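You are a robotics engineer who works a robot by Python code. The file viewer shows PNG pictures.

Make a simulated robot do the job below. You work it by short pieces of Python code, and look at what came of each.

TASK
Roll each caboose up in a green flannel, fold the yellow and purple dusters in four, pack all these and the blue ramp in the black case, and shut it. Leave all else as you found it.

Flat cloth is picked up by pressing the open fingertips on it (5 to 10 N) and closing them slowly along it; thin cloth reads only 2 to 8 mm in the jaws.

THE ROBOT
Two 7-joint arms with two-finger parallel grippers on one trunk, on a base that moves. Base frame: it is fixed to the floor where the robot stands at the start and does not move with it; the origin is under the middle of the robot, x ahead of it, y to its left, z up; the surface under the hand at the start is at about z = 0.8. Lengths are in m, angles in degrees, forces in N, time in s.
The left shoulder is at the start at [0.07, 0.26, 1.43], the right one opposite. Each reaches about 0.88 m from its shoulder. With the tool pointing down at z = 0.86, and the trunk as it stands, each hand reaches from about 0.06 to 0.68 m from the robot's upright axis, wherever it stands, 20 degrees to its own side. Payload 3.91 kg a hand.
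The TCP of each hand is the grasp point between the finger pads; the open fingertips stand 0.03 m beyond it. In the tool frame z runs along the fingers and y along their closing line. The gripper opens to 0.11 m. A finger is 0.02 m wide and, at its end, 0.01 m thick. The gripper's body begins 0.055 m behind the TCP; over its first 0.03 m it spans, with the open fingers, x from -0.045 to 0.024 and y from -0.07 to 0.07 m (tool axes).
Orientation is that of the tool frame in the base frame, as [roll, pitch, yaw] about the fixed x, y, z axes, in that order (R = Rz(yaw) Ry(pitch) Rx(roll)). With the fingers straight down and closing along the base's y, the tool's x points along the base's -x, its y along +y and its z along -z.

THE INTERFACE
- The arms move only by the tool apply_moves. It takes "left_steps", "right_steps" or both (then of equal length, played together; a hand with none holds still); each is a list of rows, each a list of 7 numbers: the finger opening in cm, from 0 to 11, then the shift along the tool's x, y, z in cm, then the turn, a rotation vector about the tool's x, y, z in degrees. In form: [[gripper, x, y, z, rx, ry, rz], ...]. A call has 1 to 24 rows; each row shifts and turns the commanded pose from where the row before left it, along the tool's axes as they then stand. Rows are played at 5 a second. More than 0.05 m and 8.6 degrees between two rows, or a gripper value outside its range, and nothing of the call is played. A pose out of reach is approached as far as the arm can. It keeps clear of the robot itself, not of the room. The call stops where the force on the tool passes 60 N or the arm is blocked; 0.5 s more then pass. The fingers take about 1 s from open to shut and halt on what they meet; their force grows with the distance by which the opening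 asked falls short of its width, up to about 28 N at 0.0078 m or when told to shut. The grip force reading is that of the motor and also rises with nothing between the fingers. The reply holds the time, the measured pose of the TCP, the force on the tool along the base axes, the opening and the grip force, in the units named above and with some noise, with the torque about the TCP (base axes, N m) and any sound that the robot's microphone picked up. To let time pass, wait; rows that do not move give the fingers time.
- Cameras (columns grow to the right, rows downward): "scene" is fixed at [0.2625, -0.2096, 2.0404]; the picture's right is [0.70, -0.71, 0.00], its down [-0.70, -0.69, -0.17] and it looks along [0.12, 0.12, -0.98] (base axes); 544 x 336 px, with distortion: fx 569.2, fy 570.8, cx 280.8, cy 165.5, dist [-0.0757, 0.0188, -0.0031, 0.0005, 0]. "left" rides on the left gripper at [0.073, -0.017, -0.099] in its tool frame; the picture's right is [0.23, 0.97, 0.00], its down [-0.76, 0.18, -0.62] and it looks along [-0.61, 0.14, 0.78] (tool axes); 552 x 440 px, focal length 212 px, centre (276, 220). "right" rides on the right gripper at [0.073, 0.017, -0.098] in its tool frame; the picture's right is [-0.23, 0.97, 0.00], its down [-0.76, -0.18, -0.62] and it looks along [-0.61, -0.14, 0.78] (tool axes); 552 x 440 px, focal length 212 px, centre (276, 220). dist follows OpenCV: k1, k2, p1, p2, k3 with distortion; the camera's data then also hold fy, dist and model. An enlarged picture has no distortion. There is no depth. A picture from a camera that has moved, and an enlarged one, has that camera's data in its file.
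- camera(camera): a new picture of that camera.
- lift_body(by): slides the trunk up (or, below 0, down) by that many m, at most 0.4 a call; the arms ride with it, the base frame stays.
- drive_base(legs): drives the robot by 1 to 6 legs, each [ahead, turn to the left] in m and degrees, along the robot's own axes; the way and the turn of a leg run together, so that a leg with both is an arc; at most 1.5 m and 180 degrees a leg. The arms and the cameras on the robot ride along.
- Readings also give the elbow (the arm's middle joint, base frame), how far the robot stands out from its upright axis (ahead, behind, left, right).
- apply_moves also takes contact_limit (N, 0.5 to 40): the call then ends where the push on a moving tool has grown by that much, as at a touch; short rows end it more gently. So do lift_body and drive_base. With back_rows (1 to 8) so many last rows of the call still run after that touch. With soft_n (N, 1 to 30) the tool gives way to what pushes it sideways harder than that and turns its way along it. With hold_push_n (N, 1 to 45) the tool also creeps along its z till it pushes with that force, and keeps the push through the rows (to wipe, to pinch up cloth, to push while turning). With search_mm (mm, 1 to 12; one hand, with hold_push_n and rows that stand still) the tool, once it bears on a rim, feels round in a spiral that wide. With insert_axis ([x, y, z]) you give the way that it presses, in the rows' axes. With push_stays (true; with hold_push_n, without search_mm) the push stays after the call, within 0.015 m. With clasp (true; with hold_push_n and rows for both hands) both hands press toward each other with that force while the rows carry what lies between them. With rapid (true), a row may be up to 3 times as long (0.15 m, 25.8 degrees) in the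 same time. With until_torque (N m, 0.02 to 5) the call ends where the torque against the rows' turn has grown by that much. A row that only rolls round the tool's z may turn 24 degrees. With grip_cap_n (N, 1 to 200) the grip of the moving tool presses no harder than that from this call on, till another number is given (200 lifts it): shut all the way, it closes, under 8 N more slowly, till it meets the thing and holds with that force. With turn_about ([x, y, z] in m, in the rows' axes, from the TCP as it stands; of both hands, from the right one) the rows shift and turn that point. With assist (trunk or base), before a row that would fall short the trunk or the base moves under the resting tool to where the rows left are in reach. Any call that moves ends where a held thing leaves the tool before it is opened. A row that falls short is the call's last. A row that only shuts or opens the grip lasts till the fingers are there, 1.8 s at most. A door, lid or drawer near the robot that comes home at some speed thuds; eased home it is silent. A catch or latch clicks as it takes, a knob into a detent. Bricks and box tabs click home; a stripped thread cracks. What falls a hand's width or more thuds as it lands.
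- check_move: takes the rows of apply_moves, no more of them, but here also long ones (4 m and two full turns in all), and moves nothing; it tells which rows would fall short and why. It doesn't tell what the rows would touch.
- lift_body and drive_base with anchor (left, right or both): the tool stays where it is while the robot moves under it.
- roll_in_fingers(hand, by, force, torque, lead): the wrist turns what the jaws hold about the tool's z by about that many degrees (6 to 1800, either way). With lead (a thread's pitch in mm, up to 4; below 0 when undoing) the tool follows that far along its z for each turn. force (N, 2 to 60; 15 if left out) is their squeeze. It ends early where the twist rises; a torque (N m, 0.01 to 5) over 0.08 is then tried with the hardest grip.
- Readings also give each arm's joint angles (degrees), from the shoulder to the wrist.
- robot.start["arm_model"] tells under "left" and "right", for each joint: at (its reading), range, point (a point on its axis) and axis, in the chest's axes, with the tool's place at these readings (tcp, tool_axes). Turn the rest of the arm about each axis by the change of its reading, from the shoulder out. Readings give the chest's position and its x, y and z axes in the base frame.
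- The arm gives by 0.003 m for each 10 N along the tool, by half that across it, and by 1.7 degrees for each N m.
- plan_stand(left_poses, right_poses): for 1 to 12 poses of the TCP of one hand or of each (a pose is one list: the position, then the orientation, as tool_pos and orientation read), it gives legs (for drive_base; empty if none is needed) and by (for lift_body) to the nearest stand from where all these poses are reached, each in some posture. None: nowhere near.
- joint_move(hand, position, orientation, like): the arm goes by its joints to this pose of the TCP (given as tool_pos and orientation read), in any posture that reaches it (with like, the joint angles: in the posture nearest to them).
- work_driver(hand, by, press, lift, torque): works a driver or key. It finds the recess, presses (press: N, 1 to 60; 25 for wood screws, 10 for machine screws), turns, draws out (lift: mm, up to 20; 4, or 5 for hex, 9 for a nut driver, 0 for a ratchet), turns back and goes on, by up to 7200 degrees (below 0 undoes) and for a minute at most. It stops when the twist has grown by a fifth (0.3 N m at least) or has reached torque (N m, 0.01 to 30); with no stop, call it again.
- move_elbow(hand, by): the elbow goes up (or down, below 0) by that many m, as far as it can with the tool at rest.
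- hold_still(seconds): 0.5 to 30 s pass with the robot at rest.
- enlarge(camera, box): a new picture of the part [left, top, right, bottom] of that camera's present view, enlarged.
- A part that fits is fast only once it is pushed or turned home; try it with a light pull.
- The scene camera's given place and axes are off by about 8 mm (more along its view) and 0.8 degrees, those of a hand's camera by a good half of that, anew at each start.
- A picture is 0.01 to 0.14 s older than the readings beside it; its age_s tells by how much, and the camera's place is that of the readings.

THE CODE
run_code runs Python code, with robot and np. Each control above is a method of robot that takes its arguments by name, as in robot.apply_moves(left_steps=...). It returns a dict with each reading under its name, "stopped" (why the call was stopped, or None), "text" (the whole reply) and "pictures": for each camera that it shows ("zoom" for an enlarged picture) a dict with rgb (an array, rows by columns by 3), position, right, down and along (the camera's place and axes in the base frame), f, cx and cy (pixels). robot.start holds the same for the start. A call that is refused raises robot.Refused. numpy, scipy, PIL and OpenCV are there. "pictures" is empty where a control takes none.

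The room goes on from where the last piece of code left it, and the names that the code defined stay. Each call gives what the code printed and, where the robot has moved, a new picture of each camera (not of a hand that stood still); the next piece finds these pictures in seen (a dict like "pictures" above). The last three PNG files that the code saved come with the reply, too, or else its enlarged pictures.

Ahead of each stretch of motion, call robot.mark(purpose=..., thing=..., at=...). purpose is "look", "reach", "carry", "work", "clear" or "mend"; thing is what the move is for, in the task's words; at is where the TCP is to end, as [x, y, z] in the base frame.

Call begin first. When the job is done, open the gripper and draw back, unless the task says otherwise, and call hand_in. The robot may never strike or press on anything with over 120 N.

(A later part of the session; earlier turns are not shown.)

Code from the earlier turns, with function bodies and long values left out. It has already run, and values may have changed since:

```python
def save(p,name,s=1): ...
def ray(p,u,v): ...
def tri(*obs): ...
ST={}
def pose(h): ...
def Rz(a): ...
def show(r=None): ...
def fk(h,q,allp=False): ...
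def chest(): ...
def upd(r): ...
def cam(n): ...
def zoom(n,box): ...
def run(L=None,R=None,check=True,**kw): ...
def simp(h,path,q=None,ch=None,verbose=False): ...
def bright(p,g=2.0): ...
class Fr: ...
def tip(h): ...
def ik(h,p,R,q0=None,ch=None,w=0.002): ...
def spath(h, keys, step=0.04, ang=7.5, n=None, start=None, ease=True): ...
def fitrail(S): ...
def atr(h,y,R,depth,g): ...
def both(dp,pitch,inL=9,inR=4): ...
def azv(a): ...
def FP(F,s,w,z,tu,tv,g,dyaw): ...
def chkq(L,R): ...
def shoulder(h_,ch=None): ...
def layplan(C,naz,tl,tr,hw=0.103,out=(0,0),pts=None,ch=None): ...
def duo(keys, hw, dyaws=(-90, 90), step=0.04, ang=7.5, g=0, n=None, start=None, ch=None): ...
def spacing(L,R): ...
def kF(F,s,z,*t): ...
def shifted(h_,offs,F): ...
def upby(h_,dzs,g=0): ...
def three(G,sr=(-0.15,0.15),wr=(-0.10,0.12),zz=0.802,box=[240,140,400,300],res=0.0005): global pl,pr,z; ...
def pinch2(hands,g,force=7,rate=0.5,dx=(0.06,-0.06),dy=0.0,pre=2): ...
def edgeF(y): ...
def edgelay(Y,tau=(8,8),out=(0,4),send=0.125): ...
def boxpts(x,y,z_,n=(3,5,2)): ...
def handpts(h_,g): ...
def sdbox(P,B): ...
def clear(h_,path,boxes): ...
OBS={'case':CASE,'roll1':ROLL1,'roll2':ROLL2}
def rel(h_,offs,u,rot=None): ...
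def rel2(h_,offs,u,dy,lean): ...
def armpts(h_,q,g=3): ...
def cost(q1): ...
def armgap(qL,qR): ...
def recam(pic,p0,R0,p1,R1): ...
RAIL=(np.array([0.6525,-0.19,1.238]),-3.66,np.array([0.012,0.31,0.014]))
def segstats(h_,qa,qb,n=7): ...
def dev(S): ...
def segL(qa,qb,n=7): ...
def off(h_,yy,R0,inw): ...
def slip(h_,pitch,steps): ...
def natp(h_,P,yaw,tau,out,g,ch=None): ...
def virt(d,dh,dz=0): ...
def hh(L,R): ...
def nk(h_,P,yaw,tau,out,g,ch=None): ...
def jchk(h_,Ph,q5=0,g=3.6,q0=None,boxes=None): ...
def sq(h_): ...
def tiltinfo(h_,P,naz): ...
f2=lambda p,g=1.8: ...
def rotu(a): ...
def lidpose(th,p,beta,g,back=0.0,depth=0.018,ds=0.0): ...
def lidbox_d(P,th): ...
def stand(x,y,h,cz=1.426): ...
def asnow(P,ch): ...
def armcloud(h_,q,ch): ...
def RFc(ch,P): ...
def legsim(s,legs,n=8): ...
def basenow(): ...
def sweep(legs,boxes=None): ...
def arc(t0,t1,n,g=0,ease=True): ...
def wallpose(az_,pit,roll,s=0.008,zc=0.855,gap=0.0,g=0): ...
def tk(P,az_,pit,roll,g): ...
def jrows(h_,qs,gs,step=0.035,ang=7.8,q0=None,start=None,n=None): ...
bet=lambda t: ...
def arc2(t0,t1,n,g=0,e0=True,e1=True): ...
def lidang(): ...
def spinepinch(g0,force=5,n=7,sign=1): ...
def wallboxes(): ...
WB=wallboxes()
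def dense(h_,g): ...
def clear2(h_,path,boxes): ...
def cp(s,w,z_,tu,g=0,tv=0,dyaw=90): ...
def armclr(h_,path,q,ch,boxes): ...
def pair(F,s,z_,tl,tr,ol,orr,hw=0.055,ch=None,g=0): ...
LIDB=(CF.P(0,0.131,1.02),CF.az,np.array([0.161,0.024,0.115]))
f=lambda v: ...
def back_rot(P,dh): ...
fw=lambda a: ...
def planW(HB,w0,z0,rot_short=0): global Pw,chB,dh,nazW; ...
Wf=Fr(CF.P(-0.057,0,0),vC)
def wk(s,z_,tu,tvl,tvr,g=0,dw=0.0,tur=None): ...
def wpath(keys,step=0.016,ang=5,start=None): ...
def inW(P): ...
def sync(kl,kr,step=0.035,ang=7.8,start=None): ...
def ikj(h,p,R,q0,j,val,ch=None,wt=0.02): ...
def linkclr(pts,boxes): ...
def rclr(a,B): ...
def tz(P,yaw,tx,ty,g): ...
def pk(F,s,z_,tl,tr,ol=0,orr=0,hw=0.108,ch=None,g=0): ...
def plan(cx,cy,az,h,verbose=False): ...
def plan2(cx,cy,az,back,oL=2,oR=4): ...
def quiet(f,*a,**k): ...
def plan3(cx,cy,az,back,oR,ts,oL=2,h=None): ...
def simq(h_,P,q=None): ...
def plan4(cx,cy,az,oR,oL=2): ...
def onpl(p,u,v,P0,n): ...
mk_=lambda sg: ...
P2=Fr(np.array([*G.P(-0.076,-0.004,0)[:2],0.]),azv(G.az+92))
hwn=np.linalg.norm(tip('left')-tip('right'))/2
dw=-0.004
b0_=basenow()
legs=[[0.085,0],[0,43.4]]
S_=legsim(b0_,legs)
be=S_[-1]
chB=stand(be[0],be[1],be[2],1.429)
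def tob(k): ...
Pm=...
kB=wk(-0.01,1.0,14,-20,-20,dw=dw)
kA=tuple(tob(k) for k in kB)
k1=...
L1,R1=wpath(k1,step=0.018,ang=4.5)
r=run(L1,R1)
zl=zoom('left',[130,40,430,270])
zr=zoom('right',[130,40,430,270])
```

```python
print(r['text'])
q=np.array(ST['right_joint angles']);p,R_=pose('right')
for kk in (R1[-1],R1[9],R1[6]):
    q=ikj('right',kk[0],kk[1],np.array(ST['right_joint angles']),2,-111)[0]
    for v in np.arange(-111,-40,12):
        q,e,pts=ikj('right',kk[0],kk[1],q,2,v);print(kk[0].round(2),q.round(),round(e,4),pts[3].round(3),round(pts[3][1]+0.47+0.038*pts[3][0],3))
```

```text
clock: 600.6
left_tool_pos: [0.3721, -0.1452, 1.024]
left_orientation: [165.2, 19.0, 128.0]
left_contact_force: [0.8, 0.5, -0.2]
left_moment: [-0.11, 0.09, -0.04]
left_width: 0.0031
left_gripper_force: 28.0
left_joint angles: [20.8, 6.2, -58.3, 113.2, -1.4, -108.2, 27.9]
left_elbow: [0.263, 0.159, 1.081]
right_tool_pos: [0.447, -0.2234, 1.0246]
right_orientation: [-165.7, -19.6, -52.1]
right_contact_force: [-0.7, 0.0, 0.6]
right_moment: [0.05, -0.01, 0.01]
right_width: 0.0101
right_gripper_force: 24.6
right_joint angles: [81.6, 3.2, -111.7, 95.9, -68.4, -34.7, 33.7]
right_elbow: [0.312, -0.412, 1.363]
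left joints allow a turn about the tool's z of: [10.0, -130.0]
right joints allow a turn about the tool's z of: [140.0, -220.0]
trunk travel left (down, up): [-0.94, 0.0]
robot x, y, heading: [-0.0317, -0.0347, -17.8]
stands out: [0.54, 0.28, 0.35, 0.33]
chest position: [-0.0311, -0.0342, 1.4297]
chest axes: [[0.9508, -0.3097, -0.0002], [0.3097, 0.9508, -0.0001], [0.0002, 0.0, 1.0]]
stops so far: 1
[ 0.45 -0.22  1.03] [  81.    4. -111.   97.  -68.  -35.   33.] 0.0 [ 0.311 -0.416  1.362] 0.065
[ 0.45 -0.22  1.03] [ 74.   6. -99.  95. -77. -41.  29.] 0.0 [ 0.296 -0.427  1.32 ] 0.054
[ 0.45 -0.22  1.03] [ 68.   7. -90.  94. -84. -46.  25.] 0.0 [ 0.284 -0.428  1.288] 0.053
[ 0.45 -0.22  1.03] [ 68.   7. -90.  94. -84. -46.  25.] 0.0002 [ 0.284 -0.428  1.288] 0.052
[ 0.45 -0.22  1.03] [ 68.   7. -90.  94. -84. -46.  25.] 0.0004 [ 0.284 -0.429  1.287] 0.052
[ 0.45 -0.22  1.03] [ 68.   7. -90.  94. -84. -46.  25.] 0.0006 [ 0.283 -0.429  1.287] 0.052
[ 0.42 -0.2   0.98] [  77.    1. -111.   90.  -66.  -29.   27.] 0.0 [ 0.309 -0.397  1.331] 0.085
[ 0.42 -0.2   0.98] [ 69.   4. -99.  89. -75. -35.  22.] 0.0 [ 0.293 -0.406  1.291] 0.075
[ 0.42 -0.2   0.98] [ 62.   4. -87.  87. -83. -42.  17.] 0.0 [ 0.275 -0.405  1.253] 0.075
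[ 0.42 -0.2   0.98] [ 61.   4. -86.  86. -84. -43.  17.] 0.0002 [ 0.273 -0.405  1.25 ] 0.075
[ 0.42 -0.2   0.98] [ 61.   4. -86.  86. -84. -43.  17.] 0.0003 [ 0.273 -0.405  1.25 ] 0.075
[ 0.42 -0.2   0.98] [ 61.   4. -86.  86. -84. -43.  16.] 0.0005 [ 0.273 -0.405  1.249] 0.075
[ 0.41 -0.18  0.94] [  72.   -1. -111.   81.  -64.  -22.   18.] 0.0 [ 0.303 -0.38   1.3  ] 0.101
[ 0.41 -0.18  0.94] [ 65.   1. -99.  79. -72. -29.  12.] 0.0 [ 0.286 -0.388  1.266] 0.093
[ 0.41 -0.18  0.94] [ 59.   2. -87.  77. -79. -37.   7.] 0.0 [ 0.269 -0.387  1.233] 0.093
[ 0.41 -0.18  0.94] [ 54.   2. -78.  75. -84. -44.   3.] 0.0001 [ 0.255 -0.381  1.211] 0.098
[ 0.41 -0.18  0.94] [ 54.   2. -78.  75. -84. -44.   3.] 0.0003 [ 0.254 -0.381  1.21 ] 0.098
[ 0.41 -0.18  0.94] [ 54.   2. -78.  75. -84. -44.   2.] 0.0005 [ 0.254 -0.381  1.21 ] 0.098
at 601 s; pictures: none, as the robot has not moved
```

```python
b0_=basenow()
for legs in([[0.0,12],[0.085,2],[0,28.5]],[[0.01,9],[0.075,0],[0,33]],[[0.03,14],[0.055,0],[0,28]]):
    S_=legsim(b0_,legs);be=S_[-1];print(legs);sweep(legs,{'case':OBS['case'],'lid':LIDB,'rail':RAIL})
    el=np.array(ST['right_elbow']);d=[]
    for x,y,h in S_:
        e_=np.array([x,y,0])+Rz(h-b0_[2])@(el-[b0_[0],b0_[1],0]);d.append(e_[1]+0.47+0.038*e_[0])
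    print('  elbow-wall',round(min(d),3))
legs=[[0.01,9],[0.075,0],[0,33]];be=legsim(b0_,legs)[-1];chB=stand(be[0],be[1],be[2],1.429)
def fwk(k):
    M_=Rz(be[2]-b0_[2]);return (np.array([be[0],be[1],0])+M_@(k[0]-np.array([b0_[0],b0_[1],0])),M_@k[1],0)
kB=(fwk(pose('left')),fwk(pose('right')));print(inW(kB[0][0]),inW(kB[1][0]))
k2=[wk(0.045,0.955,27,-15,-15,dw=dw),wk(0.076,0.915,37,-10,-10,dw=dw),wk(0.040,0.892,33,-8,-8,dw=dw), wk(0.006,0.868,21,-4,-5,dw=dw),wk(-0.016,0.85,9,-2,-3,dw=dw), wk(-0.036,0.835,0,0,-2,dw=dw)]
L2,R2=wpath(k2,step=0.018,ang=5,start=kB)
armclr('left',L2,None,chB,{'lid':LIDB});armclr('right',R2,None,chB,{'lid':LIDB,'rail':RAIL});print(chkq(asnow(L2,chB),asnow(R2,chB)))
```

```text
[[0.0, 12], [0.085, 2], [0, 28.5]]
left {'case': (0.075, 20), 'lid': (0.053, 24), 'rail': (0.17, 16), 'wall': 0.272, 'minz': 0.9912}
  elbow [0.14 0.17 1.08] [0.29 0.3  1.08] end tcp [0.425 0.15  1.024]
right {'case': (0.076, 21), 'lid': (0.05, 24), 'rail': (0.077, 18), 'wall': 0.191, 'minz': 0.9918}
  elbow [ 0.32 -0.4   1.36] [ 0.56 -0.09  1.36] end tcp [0.533 0.142 1.025]
end [ 0.053 -0.042 24.7  ]
  elbow-wall 0.079
[[0.01, 9], [0.075, 0], [0, 33]]
left {'case': (0.075, 21), 'lid': (0.062, 24), 'rail': (0.168, 16), 'wall': 0.269, 'minz': 0.9912}
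  elbow [0.14 0.16 1.08] [0.31 0.29 1.08] end tcp [0.426 0.14  1.024]
right {'case': (0.076, 22), 'lid': (0.06, 24), 'rail': (0.077, 19), 'wall': 0.188, 'minz': 0.9918}
  elbow [ 0.32 -0.41  1.36] [ 0.56 -0.1   1.36] end tcp [0.534 0.132 1.025]
end [ 0.052 -0.048 24.2  ]
  elbow-wall 0.077
[[0.03, 14], [0.055, 0], [0, 28]]
left {'case': (0.075, 23), 'lid': (0.058, 24), 'rail': (0.17, 16), 'wall': 0.273, 'minz': 0.9912}
  elbow [0.14 0.17 1.08] [0.29 0.3  1.08] end tcp [0.427 0.144 1.024]
right {'case': (0.076, 23), 'lid': (0.056, 24), 'rail': (0.077, 19), 'wall': 0.193, 'minz': 0.9918}
  elbow [ 0.33 -0.4   1.36] [ 0.56 -0.09  1.36] end tcp [0.535 0.136 1.025]
end [ 0.053 -0.044 24.2  ]
  elbow-wall 0.08
[-0.014  0.053  1.024] [-0.015 -0.056  1.025]
  left err 0.0 j2 margin 1.2 {'lid': 0.045} j5 -9.0 -2.0 j6 -109.0 j4 112.0 end [ 11.  -8. -35.  79.  -9. -93.  17.] el [0.13 0.19 1.07]
  right err 0.0 j2 margin 9 {'lid': 0.082, 'rail': 0.021} j5 -65.0 -18.0 j6 -38.0 j4 95.0 end [  69.   -3. -123.   59.  -52.   -5.    6.] el [ 0.52 -0.07  1.28]
every row is in reach
at 601 s; pictures: scene
```

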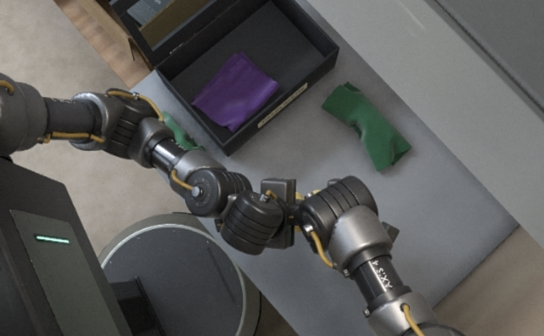

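```python
pc=(tip('left')+tip('right'))/2;dv=tip('left')-tip('right');Hf=Fr(np.array([pc[0],pc[1],0.]),azv(np.degrees(np.arctan2(dv[1],dv[0]))-90));print(Hf.O,Hf.az,pc[2])
for tur,tv in((24,-20),(30,-20),(36,-20),(40,-16),(36,-26)):
    kk=FP(Hf,0,-hwn,pc[2],tur,tv,0,90);PR=spath('right',[kk],ang=5);q=quiet(simp,'right',PR)[0];o=[]
    for v in np.arange(q[2],-22,10):
        q,e,pts=ikj('right',kk[0],kk[1],q,2,v);o.append((int(q[2]),int(q[4]),int(q[5]),round(float(pts[3][2]),2)))
    print(tur,tv,o,hh([(*pose('left'),0)],[kk]))
```

```text
[ 0.4214 -0.1872  0.    ] 43.606170909780666 0.9968947305266596
24 -20 [(-112, -55, -44, 1.35), (-102, -61, -47, 1.31), (-92, -67, -51, 1.28), (-82, -73, -55, 1.25), (-72, -78, -59, 1.21), (-62, -83, -63, 1.19), (-61, -83, -64, 1.18), (-60, -83, -64, 1.18), (-59, -83, -65, 1.18), (-58, -83, -65, 1.17)] [0.01]
30 -20 [(-113, -44, -49, 1.34), (-103, -49, -51, 1.3), (-93, -54, -54, 1.27), (-83, -58, -57, 1.24), (-73, -62, -60, 1.21), (-63, -66, -63, 1.18), (-53, -68, -67, 1.15), (-43, -70, -70, 1.12), (-33, -68, -75, 1.1), (-24, -50, -80, 1.07)] [0.007]
36 -20 [(-116, -29, -52, 1.33), (-106, -33, -53, 1.3), (-96, -36, -55, 1.26), (-86, -40, -57, 1.23), (-76, -42, -59, 1.2), (-66, -45, -61, 1.17), (-56, -46, -63, 1.14), (-46, -47, -66, 1.11), (-36, -45, -69, 1.09), (-26, -38, -72, 1.07)] [0.009]
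40 -16 [(-116, -17, -47, 1.32), (-106, -22, -48, 1.29), (-96, -26, -49, 1.26), (-86, -31, -50, 1.23), (-76, -35, -52, 1.2), (-66, -38, -53, 1.17), (-56, -42, -55, 1.14), (-46, -46, -58, 1.12), (-36, -49, -60, 1.09), (-26, -51, -63, 1.08)] [0.015]
36 -26 [(-120, -33, -60, 1.34), (-110, -35, -62, 1.3), (-100, -36, -64, 1.26), (-90, -35, -65, 1.23), (-80, -33, -67, 1.19), (-70, -29, -69, 1.16), (-60, -21, -71, 1.12), (-50, -7, -72, 1.09), (-40, 13, -72, 1.06), (-30, 28, -69, 1.06)] [0.006]
at 601 s; pictures: none, as the robot has not moved
```

```python
robot.mark(purpose='carry',thing='yellow duster',at=Wf.P(-0.01,0,1.025).tolist())
r=upd(robot.drive_base(legs=[[0,15]]));show(r)
pc=(tip('left')+tip('right'))/2;dv=tip('left')-tip('right');Hf=Fr(np.array([pc[0],pc[1],0.]),azv(np.degrees(np.arctan2(dv[1],dv[0]))-90))
kk=FP(Hf,0,-hwn,pc[2],34,-19,0,90);kl_=FP(Hf,0,hwn,pc[2],18,-20,0,-90);L,R=wpath([(kl_,kk)],ang=6);print(hh(L,R),chkq(L,R))
q=simq('right',R)
for v in np.arange(q[2],-22,10):
    q,e,pts=ikj('right',kk[0],kk[1],q,2,v);print(q.round(),pts[3].round(3),round(pts[3][1]+0.47+0.038*pts[3][0],3),linkclr(pts,{'rail':RAIL}))
```

```text
!! stops so far: 1
left [0.3866, -0.0376, 1.0241] [165.1, 18.9, 142.9] F [0.7, 0.1, -0.1] w 0.0031 gf 27.8 el [0.203, 0.228, 1.081] q [20.8, 6.2, -58.3, 113.3, -1.4, -108.3, 27.9]
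right [0.4796, -0.094, 1.0247] [-165.6, -19.5, -37.1] F [-0.8, 0.1, 0.5] w 0.0101 gf 25.0 el [0.398, -0.311, 1.363] q [81.6, 3.3, -111.6, 96.0, -68.3, -34.7, 33.7]
t 602.2 base [-0.0277, -0.0377, -2.9] chest [-0.0308, -0.0356, 1.4297] out [0.54, 0.28, 0.35, 0.33]
[0.008 0.008 0.011 0.011 0.009] every row is in reach
right err 0.0 elbow [ 0.38 -0.41  1.33] [ 0.4  -0.32  1.36] j2 5.0 18.0 j4 108.0 j5 -65.0 -35.0 j6 -50.0 -37.0
[  77.   18. -115.  108.  -35.  -50.   13.] [ 0.376 -0.409  1.332] 0.076 {'rail': 0.19}
[  70.   21. -105.  107.  -39.  -52.    7.] [ 0.359 -0.424  1.298] 0.059 {'rail': 0.189}
[ 63.  23. -95. 107. -43. -54.   1.] [ 0.34  -0.433  1.265] 0.05 {'rail': 0.189}
[ 56.  23. -85. 107. -47. -56.  -5.] [ 0.319 -0.436  1.232] 0.046 {'rail': 0.189}
[ 49.  23. -75. 107. -51. -59. -11.] [ 0.297 -0.434  1.201] 0.047 {'rail': 0.19}
[ 42.  22. -65. 106. -54. -61. -18.] [ 0.273 -0.426  1.171] 0.055 {'rail': 0.193}
[ 36.  19. -55. 106. -56. -64. -26.] [ 0.247 -0.411  1.143] 0.068 {'rail': 0.197}
[ 29.  16. -45. 106. -57. -67. -35.] [ 0.22  -0.39   1.117] 0.088 {'rail': 0.203}
[ 23.  11. -35. 106. -57. -70. -47.] [ 0.19  -0.361  1.093] 0.116 {'rail': 0.214}
[ 16.   4. -25. 107. -51. -74. -65.] [ 0.153 -0.32   1.073] 0.156 {'rail': 0.218}
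at 603 s; pictures: scene, right, left
```

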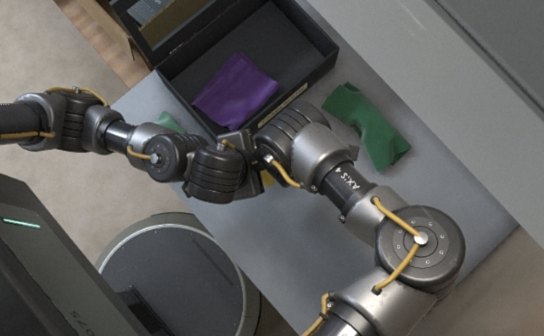

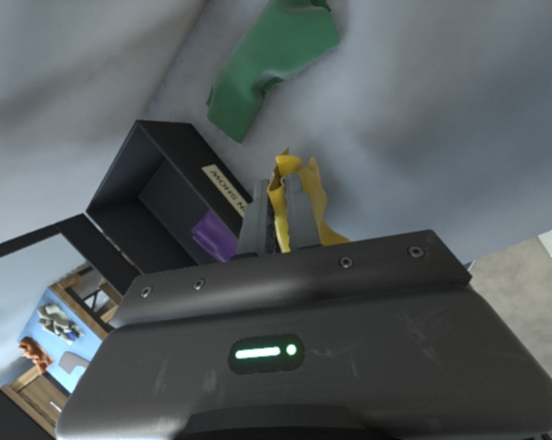

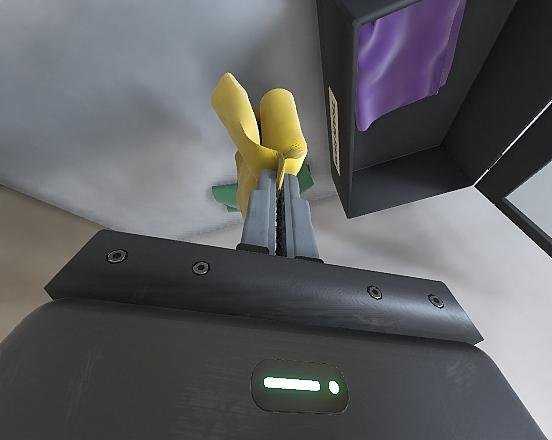

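```python
b0_=basenow();c0_,C0_=chest();PT=[];q=simq('right',R);Q0=quiet(simp,'right',R)
qq=np.array(ST['right_joint angles'])
for a,B,g in R:
    qq,e,ea,pts=ik('right',a,B,qq);PT.append(pts)
for v in np.arange(q[2],-22,10):
    q,e,pts=ikj('right',kk[0],kk[1],q,2,v);PT.append(pts)
print(RAIL)
for legs in([[0,14]],[[0.04,0],[0,20]],[[0.08,0],[0,26.5]],[[0.08,0],[0,16]]):
    be=legsim(b0_,legs)[-1];T=lambda P:(Rz(be[2]-b0_[2])@(P-[b0_[0],b0_[1],0]).T).T+[be[0],be[1],0]
    print(legs,np.round(be,3),'wall',round(min(T(p)[3][1]+0.47+0.038*T(p)[3][0] for p in PT),3),'rail',min(linkclr(T(p),{'rail':RAIL})['rail'] for p in PT),'elbow x max',max(T(p)[3][0] for p in PT).round(3))
legs=[[0.08,0],[0,26.5]];S_=legsim(b0_,legs);pts0=(C0_@fk('right',np.array(ST['right_joint angles']),True)[2].T).T+c0_
print([linkclr((Rz(h-b0_[2])@(pts0-[b0_[0],b0_[1],0]).T).T+[x,y,0],{'rail':RAIL})['rail'] for x,y,h in S_])
```

```text
right err 0.0 elbow [ 0.38 -0.41  1.33] [ 0.4  -0.32  1.36] j2 5.0 18.0 j4 108.0 j5 -65.0 -35.0 j6 -50.0 -37.0
(array([ 0.6525, -0.19  ,  1.238 ]), -3.66, array([0.012, 0.31 , 0.014]))
[[0, 14]] [-0.028 -0.038 11.1  ] wall 0.141 rail 0.127 elbow x max 0.457
[[0.04, 0], [0, 20]] [ 0.012 -0.04  17.1  ] wall 0.185 rail 0.066 elbow x max 0.518
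[[0.08, 0], [0, 26.5]] [ 0.052 -0.042 23.6  ] wall 0.234 rail 0.011 elbow x max 0.579
[[0.08, 0], [0, 16]] [ 0.052 -0.042 13.1  ] wall 0.155 rail 0.042 elbow x max 0.544
[0.161, 0.151, 0.141, 0.131, 0.121, 0.111, 0.101, 0.091, 0.09, 0.091, 0.091, 0.085, 0.08, 0.077, 0.074, 0.073]
at 603 s; pictures: none, as the robot has not moved
```

```python
r=upd(robot.drive_base(legs=[[0.06,0],[0,14]]));show(r)
pc=(tip('left')+tip('right'))/2;dv=tip('left')-tip('right');Hf=Fr(np.array([pc[0],pc[1],0.]),azv(np.degrees(np.arctan2(dv[1],dv[0]))-90))
kk=FP(Hf,0,-hwn,pc[2],34,-19,0,90);kl_=FP(Hf,0,hwn,pc[2],18,-20,0,-90);L,R=wpath([(kl_,kk)],ang=6)
q=simq('right',R);wl=9;rl=9
for v in np.arange(q[2],-22,10):
    q,e,pts=ikj('right',kk[0],kk[1],q,2,v);wl=min(wl,pts[3][1]+0.47+0.038*pts[3][0]);rl=min(rl,linkclr(pts,{'rail':RAIL})['rail'])
print(wl,rl)
if wl>0.11 and rl>0.05:
    r=run(L,R)
    r=upd(robot.move_elbow(hand='right',by=-(r['right_elbow'][2]-1.085)));show(r)
```

```text
!! stops so far: 1
left [0.4325, 0.0613, 1.0248] [165.1, 19.0, 157.0] F [0.6, 0.3, 0.0] w 0.0031 gf 28.0 el [0.192, 0.274, 1.081] q [20.8, 6.2, -58.4, 113.4, -1.4, -108.3, 27.9]
right [0.5363, 0.0297, 1.0255] [-165.6, -19.6, -23.1] F [-1.0, 0.1, 0.8] w 0.0101 gf 24.4 el [0.512, -0.201, 1.363] q [81.5, 3.3, -111.6, 96.0, -68.3, -34.7, 33.8]
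t 605.7 base [0.0255, -0.0389, 10.9] chest [0.0266, -0.0373, 1.4297] out [0.54, 0.28, 0.35, 0.33]
right err 0.0 elbow [ 0.51 -0.3   1.33] [ 0.51 -0.21  1.36] j2 5.0 18.0 j4 108.0 j5 -65.0 -34.0 j6 -50.0 -37.0
0.14191350397773278 0.071
left 5 rows; err 0.0 elbow [0.19 0.28 1.08] [0.21 0.28 1.09] j5pt y 0.09 j5 -3.0 -2.0 j6 -110.0 end q [  24.    7.  -63.  112.   -3. -110.   34.]
right 5 rows; err 0.0 elbow [ 0.51 -0.3   1.33] [ 0.51 -0.21  1.36] j5pt y -0.09 j5 -65.0 -34.0 j6 -50.0 end q [  77.   18. -115.  108.  -34.  -50.   13.]
check: every row is in reach
  !! stops so far: 1
left [0.4331, 0.0588, 1.0239] [161.0, 19.0, 156.4] F [1.3, 0.3, -0.1] w 0.0031 gf 28.1 el [0.208, 0.28, 1.089] q [24.1, 6.8, -63.4, 112.3, -3.3, -110.1, 34.0]
right [0.5355, 0.0197, 1.0212] [-144.5, -15.5, -27.8] F [-1.2, 0.3, 0.6] w 0.0101 gf 25.2 el [0.512, -0.305, 1.329] q [76.0, 18.8, -113.6, 107.7, -34.9, -49.9, 11.7]
t 607.8 base [0.0255, -0.0389, 10.9] chest [0.0285, -0.0386, 1.4297] out [0.54, 0.28, 0.35, 0.43]
  !! stops so far: 1
left [0.4328, 0.0595, 1.0238] [161.1, 19.0, 156.4] F [1.3, 0.3, 0.1] w 0.0031 gf 28.0 el [0.208, 0.28, 1.09] q [24.0, 6.8, -63.4, 112.3, -3.3, -110.0, 34.0]
right [0.5352, 0.0206, 1.0207] [-144.7, -15.6, -27.7] F [-1.5, 0.5, 0.5] w 0.0101 gf 24.8 el [0.313, -0.294, 1.089] q [21.2, 9.5, -32.6, 105.8, -57.1, -71.0, -49.6]
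t 610.3 base [0.0255, -0.0389, 10.9] chest [0.0283, -0.0374, 1.4305] out [0.54, 0.28, 0.35, 0.37]
at 610 s; pictures: scene, right, left
```

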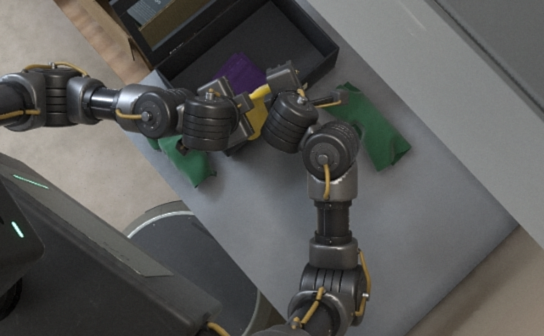

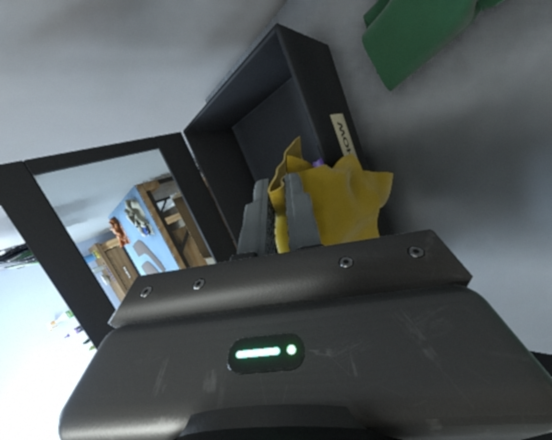

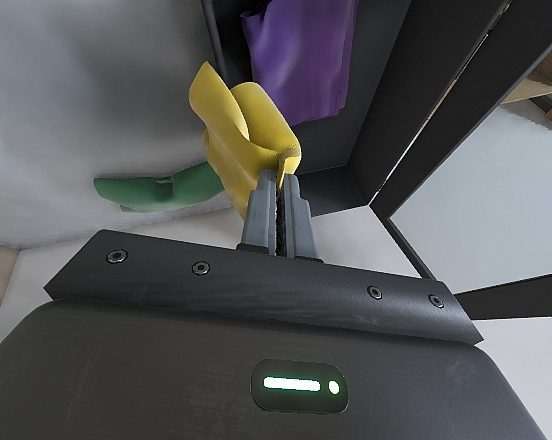

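```python
b0_=basenow();c0_,_=chest();b0c=(c0_[0],c0_[1],b0_[2])
for legs in([[0.022,11]],[[0.022,13]]):
    be=legsim(b0c,legs)[-1];chB=stand(be[0],be[1],be[2],1.429)
    fwk=lambda k:(np.array([be[0],be[1],0])+Rz(be[2]-b0c[2])@(k[0]-np.array([b0c[0],b0c[1],0])),Rz(be[2]-b0c[2])@k[1],0)
    kB=(fwk(pose('left')),fwk(pose('right')));print(legs,np.round(be,3),inW(kB[0][0]),inW(kB[1][0]))
    k2=[wk(0.045,0.955,29,-15,-15,dw=dw,tur=35),wk(0.076,0.915,37,-10,-10,dw=dw),wk(0.040,0.892,33,-8,-8,dw=dw), wk(0.006,0.868,21,-4,-5,dw=dw),wk(-0.016,0.85,10,-2,-3,dw=dw), wk(-0.036,0.835,3,0,-2,dw=dw)]
    L2,R2=wpath(k2,step=0.018,ang=5,start=kB)
    armclr('left',L2,None,chB,{'lid':LIDB});armclr('right',R2,None,chB,{'lid':LIDB,'rail':RAIL});print(chkq(asnow(L2,chB),asnow(R2,chB)))
```

```text
[[0.022, 11]] [ 0.049 -0.031 21.9  ] [-0.012  0.051  1.024] [-0.024 -0.058  1.021]
  left err 0.0 j2 margin 2.8 {'lid': 0.042} j5 -8.0 -4.0 j6 -112.0 j4 112.0 end [ 12.  -7. -40.  80.  -8. -94.  22.] el [0.14 0.21 1.07]
  right err 0.0 j2 margin 9 {'lid': 0.095, 'rail': 0.104} j5 -67.0 -36.0 j6 -70.0 j4 104.0 end [ 34.  -0. -39.  57. -67. -68. -54.] el [ 0.42 -0.14  1.13]
every row is in reach
[[0.022, 13]] [ 0.049 -0.031 23.9  ] [0.001 0.058 1.024] [-0.007 -0.051  1.021]
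  left err 0.0 j2 margin 1.8 {'lid': 0.043} j5 -9.0 -4.0 j6 -111.0 j4 111.0 end [ 13.  -8. -41.  78.  -9. -93.  23.] el [0.13 0.21 1.07]
  right err 0.0 j2 margin 9 {'lid': 0.095, 'rail': 0.103} j5 -70.0 -36.0 j6 -69.0 j4 104.0 end [ 33.   2. -37.  59. -70. -68. -51.] el [ 0.42 -0.14  1.13]
left hand would fall short: row 16 (row 16: the arm would meet the robot's body; short by 0.004 m and 1.0 degrees; the last pose is in reach with the trunk moved by -0.3 m; with assist the robot looks for a place from which the rows are in reach)
at 611 s; pictures: scene
```

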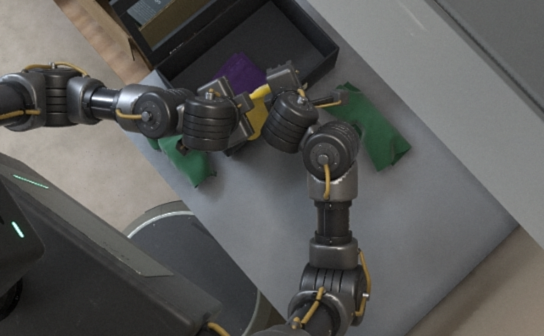

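```python
r=upd(robot.drive_base(legs=[[0.022,10]]));show(r)
L2,R2=wpath([wk(0.045,0.965,29,-15,-15,dw=dw,tur=35),wk(0.074,0.932,37,-11,-11,dw=dw)],step=0.018,ang=5)
o1=clear2('left',L2,WB);o2=clear2('right',R2,WB);armclr('left',L2,None,None,{'lid':LIDB});print(hh(L2,R2))
if min(o1['lid'][0],o2['lid'][0],o1['near'][0])>0.012:
    r=run(L2,R2)
    zl=zoom('left',[130,60,400,270]);zr=zoom('right',[170,60,440,270])
    save(bright(zl,1.7),'l.png',1.4);save(bright(zr,2.0),'r.png',1.4)
```

```text
!! stops so far: 1
left [0.4326, 0.1345, 1.0235] [161.2, 19.0, 166.2] F [0.9, 0.4, 0.0] w 0.0031 gf 27.8 el [0.172, 0.312, 1.09] q [24.0, 6.8, -63.3, 112.3, -3.3, -110.0, 34.0]
right [0.5398, 0.1134, 1.0197] [-144.8, -15.5, -17.9] F [-0.7, 0.5, 0.9] w 0.0098 gf 25.0 el [0.374, -0.236, 1.09] q [21.3, 9.6, -32.8, 105.7, -57.1, -70.8, -49.5]
t 612.1 base [0.0508, -0.03, 20.8] chest [0.0505, -0.0297, 1.4304] out [0.54, 0.28, 0.35, 0.37]
left {'near': (0.041, 8), 'far': (0.24, 8), 'front': (0.088, 8), 'back': (0.038, 8), 'lid': (0.031, 8), 'minz': 0.9256}
right {'near': (0.105, 8), 'far': (0.135, 8), 'front': (0.088, 8), 'back': (0.038, 8), 'lid': (0.028, 8), 'minz': 0.9256}
  left err 0.0 j2 margin 9 {'lid': 0.043} j5 -7.0 -4.0 j6 -114.0 j4 112.0 end [  30.   11.  -74.   97.   -7. -114.   45.] el [0.19 0.35 1.11]
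[0.011 0.01  0.011 0.01  0.011 0.013 0.009 0.008]
left 8 rows; err 0.0 elbow [0.17 0.32 1.09] [0.19 0.35 1.11] j5pt y 0.15 j5 -7.0 -4.0 j6 -114.0 end q [  30.   11.  -74.   97.   -7. -114.   45.]
right 8 rows; err 0.0 elbow [ 0.38 -0.23  1.09] [ 0.4  -0.19  1.11] j5pt y -0.04 j5 -55.0 -37.0 j6 -70.0 end q [ 28.   5. -45.  83. -37. -52. -64.]
check: every row is in reach
  !! stops so far: 1
left [0.4265, 0.2086, 0.9568] [142.3, 8.9, 169.6] F [0.4, 0.7, 0.0] w 0.0031 gf 27.5 el [0.192, 0.344, 1.108] q [30.1, 10.5, -73.7, 97.1, -7.7, -113.8, 45.4]
right [0.5355, 0.2015, 0.9563] [-142.2, -9.0, -10.5] F [-0.5, -0.1, 0.7] w 0.0098 gf 24.5 el [0.398, -0.193, 1.107] q [28.2, 5.7, -46.5, 82.8, -36.6, -51.4, -63.1]
t 615.1 base [0.0508, -0.03, 20.8] chest [0.0496, -0.0314, 1.4305] out [0.57, 0.28, 0.36, 0.35]
at 615 s; pictures: scene, right, left, l.png, r.png
```

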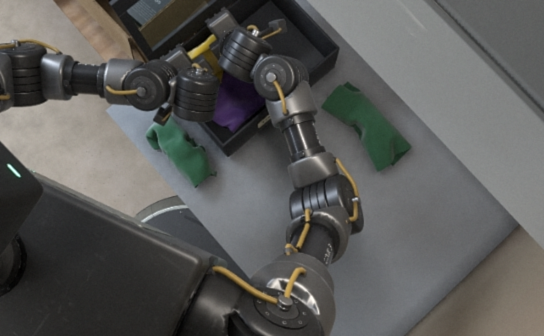

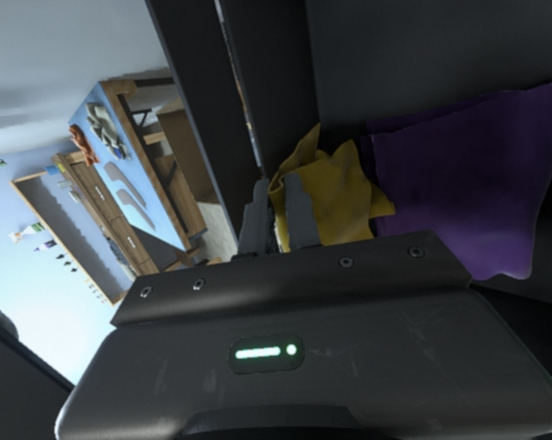

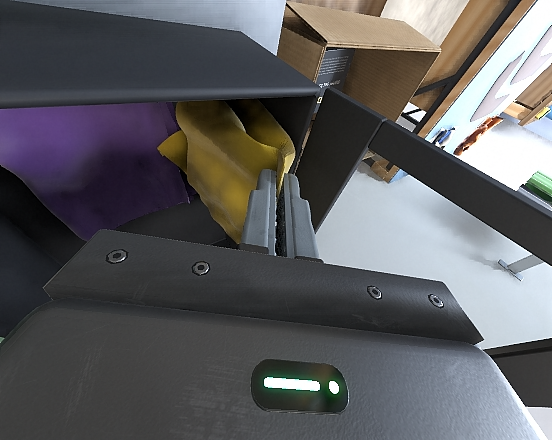

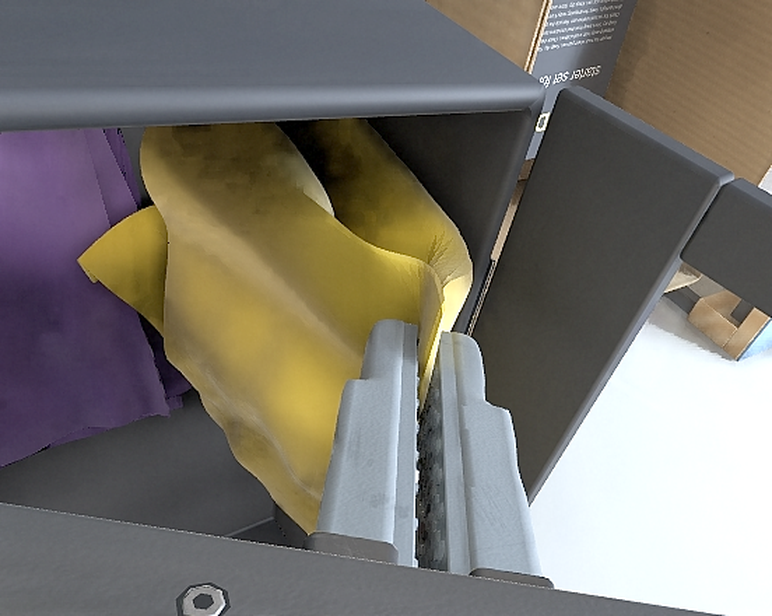

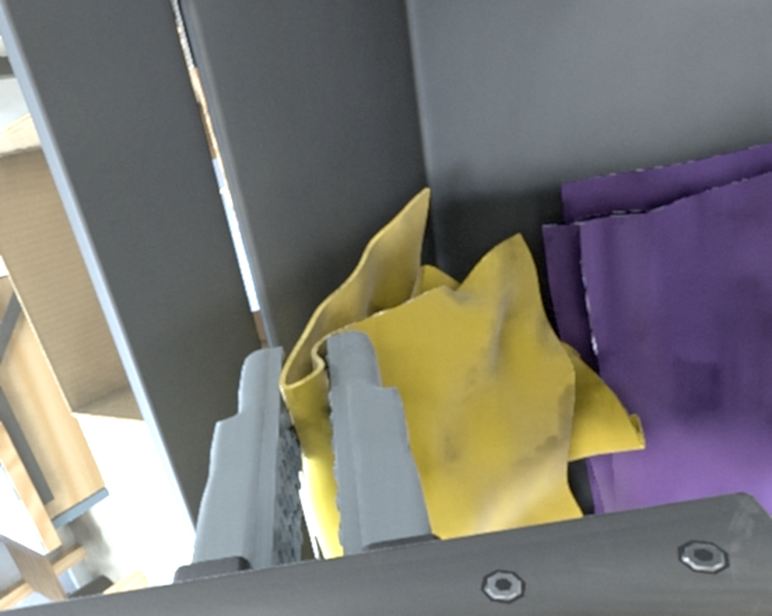

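```python
pl=cam('left');pr=cam('right')
s=1.4
try:
    P=tri(zl,(78/s,260/s),zr,(643/s,446/s));print(P)
except Exception as e: print(e)
z1=zoom('right',[255,110,405,260]);save(bright(z1,2.3),'a.png',1.7)
z2=zoom('left',[145,85,315,255]);save(bright(z2,2.0),'b.png',1.7)
z3=zoom('scene',[170,15,270,115]);save(bright(z3,2.0),'c.png',1.5)
```

```text
too many values to unpack (expected 3)
at 615 s; pictures: a.png, b.png, c.png
```

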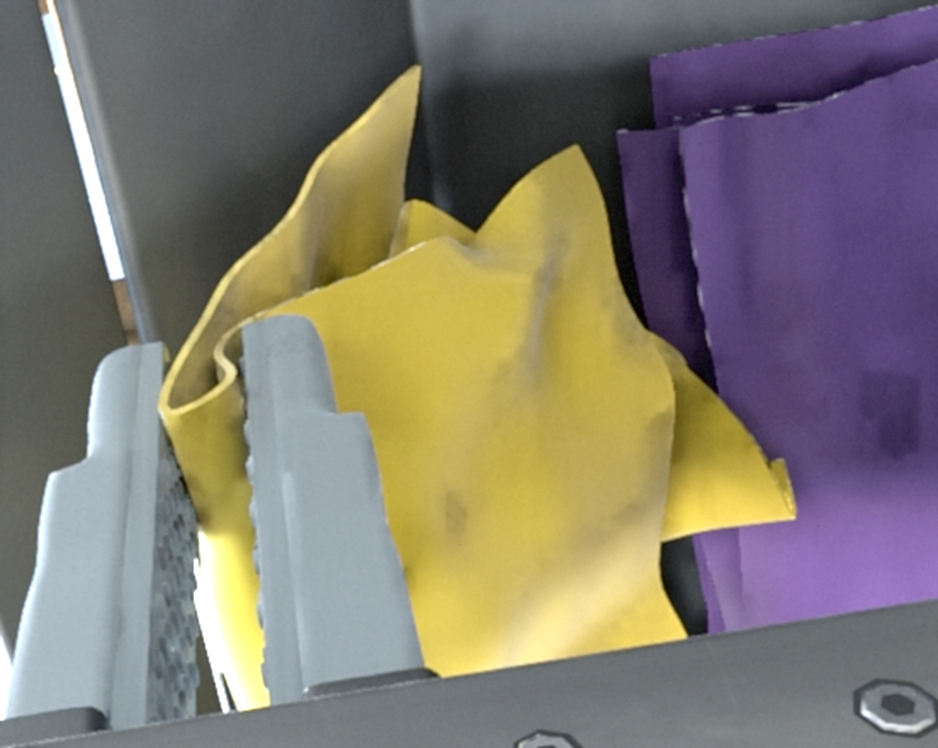

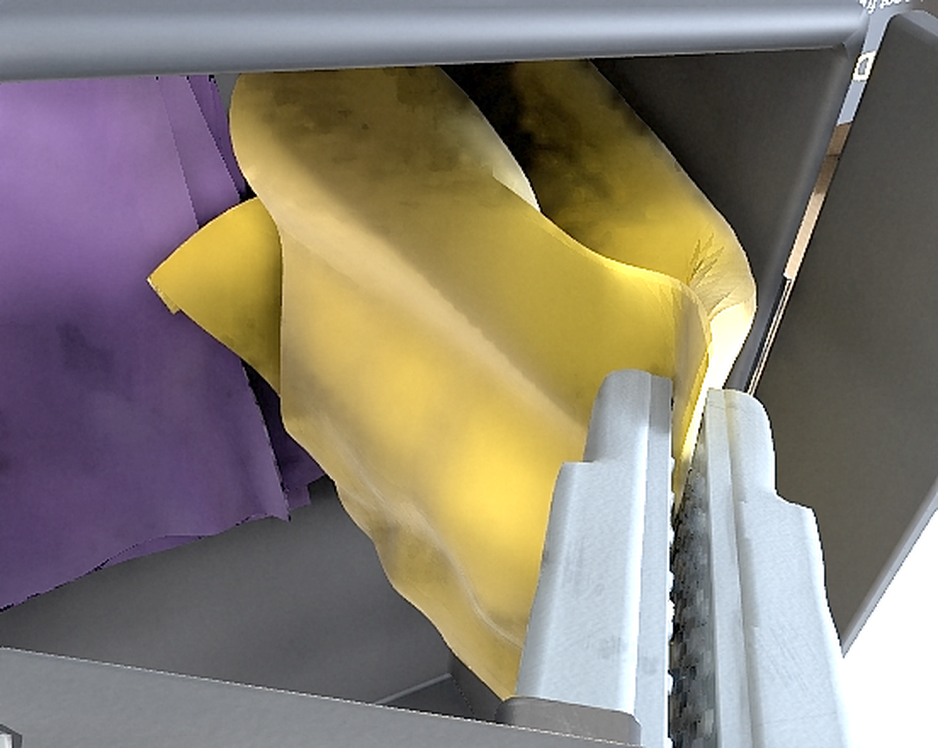

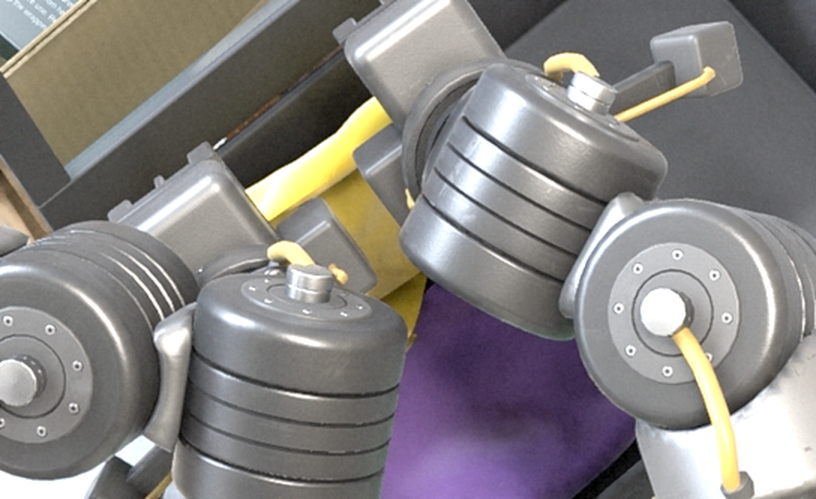

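```python
s=1.7
X,res=tri((z1,795/s,518/s),(z2,148/s,280/s));print(inW(X),res)
for nm,(u,v) in dict(backcorner=(418,67),frontcorner=(578,146),third=(410,201),kink=(447,238)).items():
    o,d=ray(z1,u/s,v/s);print(nm,[inW(o+d*t).tolist() for t in(0.17,0.19,0.21,0.23)])
print(inW(tip('left')),inW(tip('right')))
```

```text
[0.023 0.015 0.82 ] [0.0004, 0.0004]
backcorner [[0.056, -0.094, 0.896], [0.066, -0.092, 0.879], [0.076, -0.09, 0.862], [0.086, -0.088, 0.844]]
frontcorner [[0.037, -0.079, 0.889], [0.044, -0.076, 0.871], [0.052, -0.072, 0.852], [0.06, -0.069, 0.834]]
third [[0.058, -0.076, 0.9], [0.068, -0.072, 0.883], [0.078, -0.068, 0.867], [0.088, -0.064, 0.85]]
kink [[0.053, -0.07, 0.899], [0.063, -0.065, 0.882], [0.072, -0.061, 0.865], [0.082, -0.056, 0.848]]
[0.073 0.051 0.933] [ 0.073 -0.058  0.933]
at 615 s; pictures: none, as the robot has not moved
```

```python
def simf(h_,P,q=None,ch=None):
    Q=[];PT=[];er=0
    for a,B,g in P:
        q,e,ea,pts=ik(h_,a,B,q,ch=ch);Q.append(q);PT.append(pts);er=max(er,e)
    Q=np.array(Q);E=np.array([p[3] for p in PT]);mg=Q[:,1]+7+0.23*np.maximum(Q[:,0],0);sg=np.abs(Q[:,5]+90)<9
    print(h_,len(P),'err',round(er,4),'j2 margin',mg.min().round(1),'near sing',mg[sg].min().round(1) if sg.any() else None,'j4',Q[:,3].max().round(),'j5',Q[:,4].min().round(),Q[:,4].max().round(),'j6',Q[:,5].min().round(),Q[:,5].max().round(),
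      'wall',round(float((E[:,1]+0.47+0.038*E[:,0]).min()),3),{k:min(linkclr(p,{k:B})[k] for p in PT) for k,B in(('lid',LIDB),('rail',RAIL))},'end',q.round(),E[-1].round(2))
    return q,PT[-1]
def sweeparm(legs,ptsL,ptsR,b0=None):
    if b0 is None:c_,_=chest();b0=(c_[0],c_[1],basenow()[2])
    S_=legsim(b0,legs);T=lambda P,b:(Rz(b[2]-b0[2])@(P-[b0[0],b0[1],0]).T).T+[b[0],b[1],0]
    print('end',np.round(S_[-1],3),'left-lid',min(linkclr(T(ptsL,b),{'lid':LIDB})['lid'] for b in S_),'right-rail',min(linkclr(T(ptsR,b),{'r':RAIL})['r'] for b in S_),'right-wall',round(min(T(ptsR,b)[3][1]+0.47+0.038*T(ptsR,b)[3][0] for b in S_),3))
    return b0,S_[-1]
def movek(k,b0,be):
    M_=Rz(be[2]-b0[2]);return (np.array([be[0],be[1],0])+M_@(k[0]-np.array([b0[0],b0[1],0])),M_@k[1],k[2])
kB=wk(-0.02,1.0,15,-18,-17,dw=dw,tur=30)
L1,R1=wpath([wk(0.035,0.975,27,-15,-14,dw=dw,tur=34),kB],step=0.02,ang=5)
ql,pL=simf('left',L1);qr,pR=simf('right',R1);print(chkq(L1,R1))
legs=[[-0.045,-14],[-0.035,-20]];b0,be=sweeparm(legs,pL,pR);chT=stand(be[0],be[1],be[2],1.43)
kT=tuple(movek(k,b0,be) for k in kB);cT=sum(k[0]+0.03*k[1][:,2] for k in kT)/2;print(cT)
for cx,cy in((0.41,-0.135),(0.42,-0.15)):
    T=Fr(np.array([cx,cy,0.]),azv(be[2]+62))
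    tk_=lambda s,w,z_,tu,tv,g=0,tur=None:(FP(T,s,w+hwn,z_,tu,tv,g,-90),FP(T,s,w-hwn,z_,tu if tur is None else tur,tv,g,90))
    k2=[tk_(0.045,-0.06,0.95,25,-15,tur=32),tk_(0.05,-0.05,0.915,33,-11),tk_(0.04,0.0,0.90,33,-9),tk_(0.0,0.012,0.875,30,-8),tk_(-0.035,0.016,0.845,27,-7),tk_(-0.055,0.018,0.815,22,-6)]
    L2,R2=wpath(k2,step=0.018,ang=5,start=kT);print(T.loc(cT))
    simf('left',L2,ql,chT);simf('right',R2,qr,chT);clear('left',L2,OBS);clear('right',R2,OBS);print(chkq(L1[::2]+asnow(L2,chT),R1[::2]+asnow(R2,chT)))
```

```text
left 7 err 0.0 j2 margin 17.9 near sing None j4 113.0 j5 -7.0 1.0 j6 -115.0 -113.0 wall 0.779 {'lid': 0.046, 'rail': 0.235} end [  23.    6.  -63.  113.    1. -113.   34.] [0.17 0.3  1.09]
right 7 err 0.0 j2 margin 18.5 near sing None j4 104.0 j5 -84.0 -39.0 j6 -71.0 -54.0 wall 0.28 {'lid': 0.109, 'rail': 0.077} end [ 26.   6. -30. 104. -84. -71. -30.] [ 0.39 -0.2   1.1 ]
every row is in reach
end [ -0.029  -0.04  -13.2  ] left-lid 0.084 right-rail 0.081 right-wall 0.1
[ 0.4201 -0.1486  1.    ]
[-0.0036 -0.0165  1.    ]
left 18 err 0.0 j2 margin 10.5 near sing 10.5 j4 111.0 j5 -3.0 0.0 j6 -112.0 -96.0 wall 0.608 {'lid': 0.062, 'rail': 0.249} end [ 20.  -1. -77.  78.   0. -96.  45.] [0.22 0.13 1.08]
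right 18 err 0.0 j2 margin 20.0 near sing None j4 101.0 j5 -77.0 -39.0 j6 -70.0 -51.0 wall 0.047 {'lid': 0.41, 'rail': 0.186} end [ 20.  16. -50.  84. -41. -53. -59.] [ 0.1  -0.42  1.09]
left {'case': (0.096, 10), 'roll1': (0.153, 7), 'roll2': (0.12, 11), 'wall': 0.245, 'minz': 0.811}
right {'case': (0.152, 11), 'roll1': (0.087, 7), 'roll2': (0.196, 18), 'wall': 0.163, 'minz': 0.811}
every row is in reach
[0.0011 0.0009 1.    ]
left 19 err 0.0 j2 margin 8.3 near sing 8.3 j4 111.0 j5 -2.0 1.0 j6 -113.0 -95.0 wall 0.591 {'lid': 0.071, 'rail': 0.239} end [ 21.  -4. -76.  74.   1. -95.  43.] [0.23 0.11 1.08]
right 19 err 0.0 j2 margin 20.1 near sing None j4 101.0 j5 -78.0 -41.0 j6 -69.0 -50.0 wall 0.045 {'lid': 0.424, 'rail': 0.175} end [ 21.  17. -48.  82. -42. -52. -60.] [ 0.11 -0.43  1.09]
left {'case': (0.111, 11), 'roll1': (0.143, 8), 'roll2': (0.136, 12), 'wall': 0.23, 'minz': 0.811}
right {'case': (0.165, 11), 'roll1': (0.079, 8), 'roll2': (0.212, 19), 'wall': 0.149, 'minz': 0.811}
every row is in reach
at 615 s; pictures: scene
```

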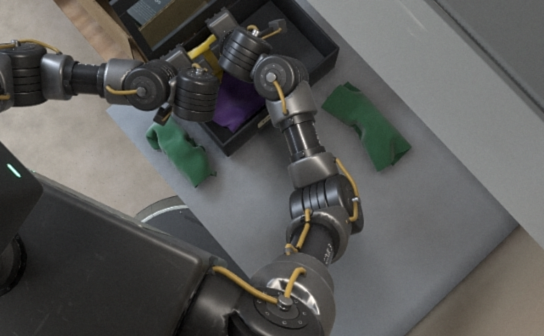

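```python
for tur,tvr in((34,-24),(30,-24),(26,-26)):
    kB=wk(-0.02,1.0,14,-20,tvr,dw=dw,tur=tur)
    L1,R1=wpath([wk(0.035,0.975,26,-16,(tvr-11)/2,dw=dw,tur=(37+tur)/2),kB],step=0.02,ang=5);print(tur,tvr,hh(L1,R1).min())
    qr,pR=simf('right',R1)
kB=wk(-0.02,1.0,14,-21,-24,dw=dw,tur=31)
L1,R1=wpath([wk(0.035,0.975,26,-16,-17.5,dw=dw,tur=34),kB],step=0.02,ang=5);ql,pL=simf('left',L1);qr,pR=simf('right',R1)
legs=[[-0.045,-14],[-0.035,-22]];b0,be=sweeparm(legs,pL,pR);chT=stand(be[0],be[1],be[2],1.43)
kT=tuple(movek(k,b0,be) for k in kB);cT=sum(k[0]+0.03*k[1][:,2] for k in kT)/2;print(cT)
n0=be[2]-25
for oL,oR in((6,2),(8,-3),(4,6)):
    T=Fr(np.array([0.43,-0.17,0.]),azv(n0))
    k2=[(*T.P(0.03,-0.02,0.985),n0+50,30,38,oL,oR),(*T.P(0.065,-0.05,0.945),n0+8,36,36,oL,oR),kF(T,0.07,0.915,36,36,oL,oR),kF(T,0.03,0.885,34,34,oL,oR),kF(T,-0.015,0.845,30,30,oL,oR),kF(T,-0.04,0.815,25,25,oL,oR)]
    L2,R2=duo(k2,hwn,step=0.02,ang=6,start=kT,ch=chT);print(oL,oR,hh(L2,R2).min())
    simf('left',L2,ql,chT);simf('right',R2,qr,chT);print(chkq(L1[::2]+asnow(L2,chT),R1[::2]+asnow(R2,chT)))
```

```text
34 -24 0.001
right 7 err 0.0 j2 margin 19.7 near sing None j4 110.0 j5 -41.0 -37.0 j6 -72.0 -54.0 wall 0.221 {'lid': 0.109, 'rail': 0.122} end [ 22.  15. -44. 110. -40. -72. -56.] [ 0.38 -0.26  1.09]
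30 -24 0.003
right 7 err 0.0 j2 margin 19.6 near sing None j4 108.0 j5 -52.0 -38.0 j6 -78.0 -54.0 wall 0.251 {'lid': 0.108, 'rail': 0.118} end [ 21.   9. -37. 108. -52. -78. -54.] [ 0.37 -0.23  1.09]
26 -26 0.001
right 7 err 0.0 j2 margin 18.7 near sing 18.7 j4 108.0 j5 -51.0 -38.0 j6 -84.0 -55.0 wall 0.265 {'lid': 0.107, 'rail': 0.119} end [ 21.   7. -38. 108. -51. -84. -57.] [ 0.36 -0.22  1.09]
left 7 err 0.0 j2 margin 19.3 near sing None j4 115.0 j5 -7.0 -2.0 j6 -114.0 -111.0 wall 0.787 {'lid': 0.046, 'rail': 0.237} end [  22.    7.  -63.  115.   -2. -111.   37.] [0.16 0.31 1.09]
right 7 err 0.0 j2 margin 19.6 near sing None j4 109.0 j5 -49.0 -38.0 j6 -76.0 -54.0 wall 0.243 {'lid': 0.109, 'rail': 0.119} end [ 21.  11. -39. 109. -49. -76. -54.] [ 0.37 -0.24  1.09]
end [ -0.029  -0.04  -15.2  ] left-lid 0.079 right-rail 0.133 right-wall 0.075
[ 0.4161 -0.1636  1.    ]
6 2 0.004
left 25 err 0.0 j2 margin 14.6 near sing 14.6 j4 116.0 j5 -18.0 -2.0 j6 -109.0 -64.0 wall 0.654 {'lid': 0.017, 'rail': 0.211} end [ 23.  17. -66.  87. -16. -64. -30.] [0.28 0.23 1.09]
right 25 err 0.0 j2 margin 16.0 near sing None j4 113.0 j5 -49.0 -0.0 j6 -77.0 -63.0 wall 0.051 {'lid': 0.422, 'rail': 0.258} end [  3.   8. -44.  92.  -1. -64. -21.] [ 0.   -0.35  1.05]
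every row is in reach
8 -3 0.005
left 25 err 0.0 j2 margin 17.3 near sing 17.3 j4 116.0 j5 -18.0 -2.0 j6 -109.0 -65.0 wall 0.655 {'lid': 0.004, 'rail': 0.211} end [ 26.  17. -72.  86. -16. -65. -24.] [0.3  0.23 1.1 ]
right 25 err 0.0 j2 margin 8.6 near sing None j4 112.0 j5 -53.0 -11.0 j6 -76.0 -63.0 wall 0.08 {'lid': 0.435, 'rail': 0.256} end [ -2.   2. -28.  92. -11. -64. -28.] [-0.02 -0.31  1.05]
every row is in reach
4 6 0.003
left 25 err 0.0 j2 margin 11.5 near sing 11.5 j4 116.0 j5 -18.0 -2.0 j6 -109.0 -62.0 wall 0.643 {'lid': 0.033, 'rail': 0.207} end [ 19.  16. -60.  87. -16. -63. -37.] [0.26 0.23 1.08]
right 25 err 0.0 j2 margin 22.5 near sing None j4 113.0 j5 -48.0 7.0 j6 -79.0 -66.0 wall 0.002 {'lid': 0.41, 'rail': 0.259} end [ 10.  13. -59.  92.   4. -66. -10.] [ 0.03 -0.39  1.06]
every row is in reach
at 615 s; pictures: scene
```

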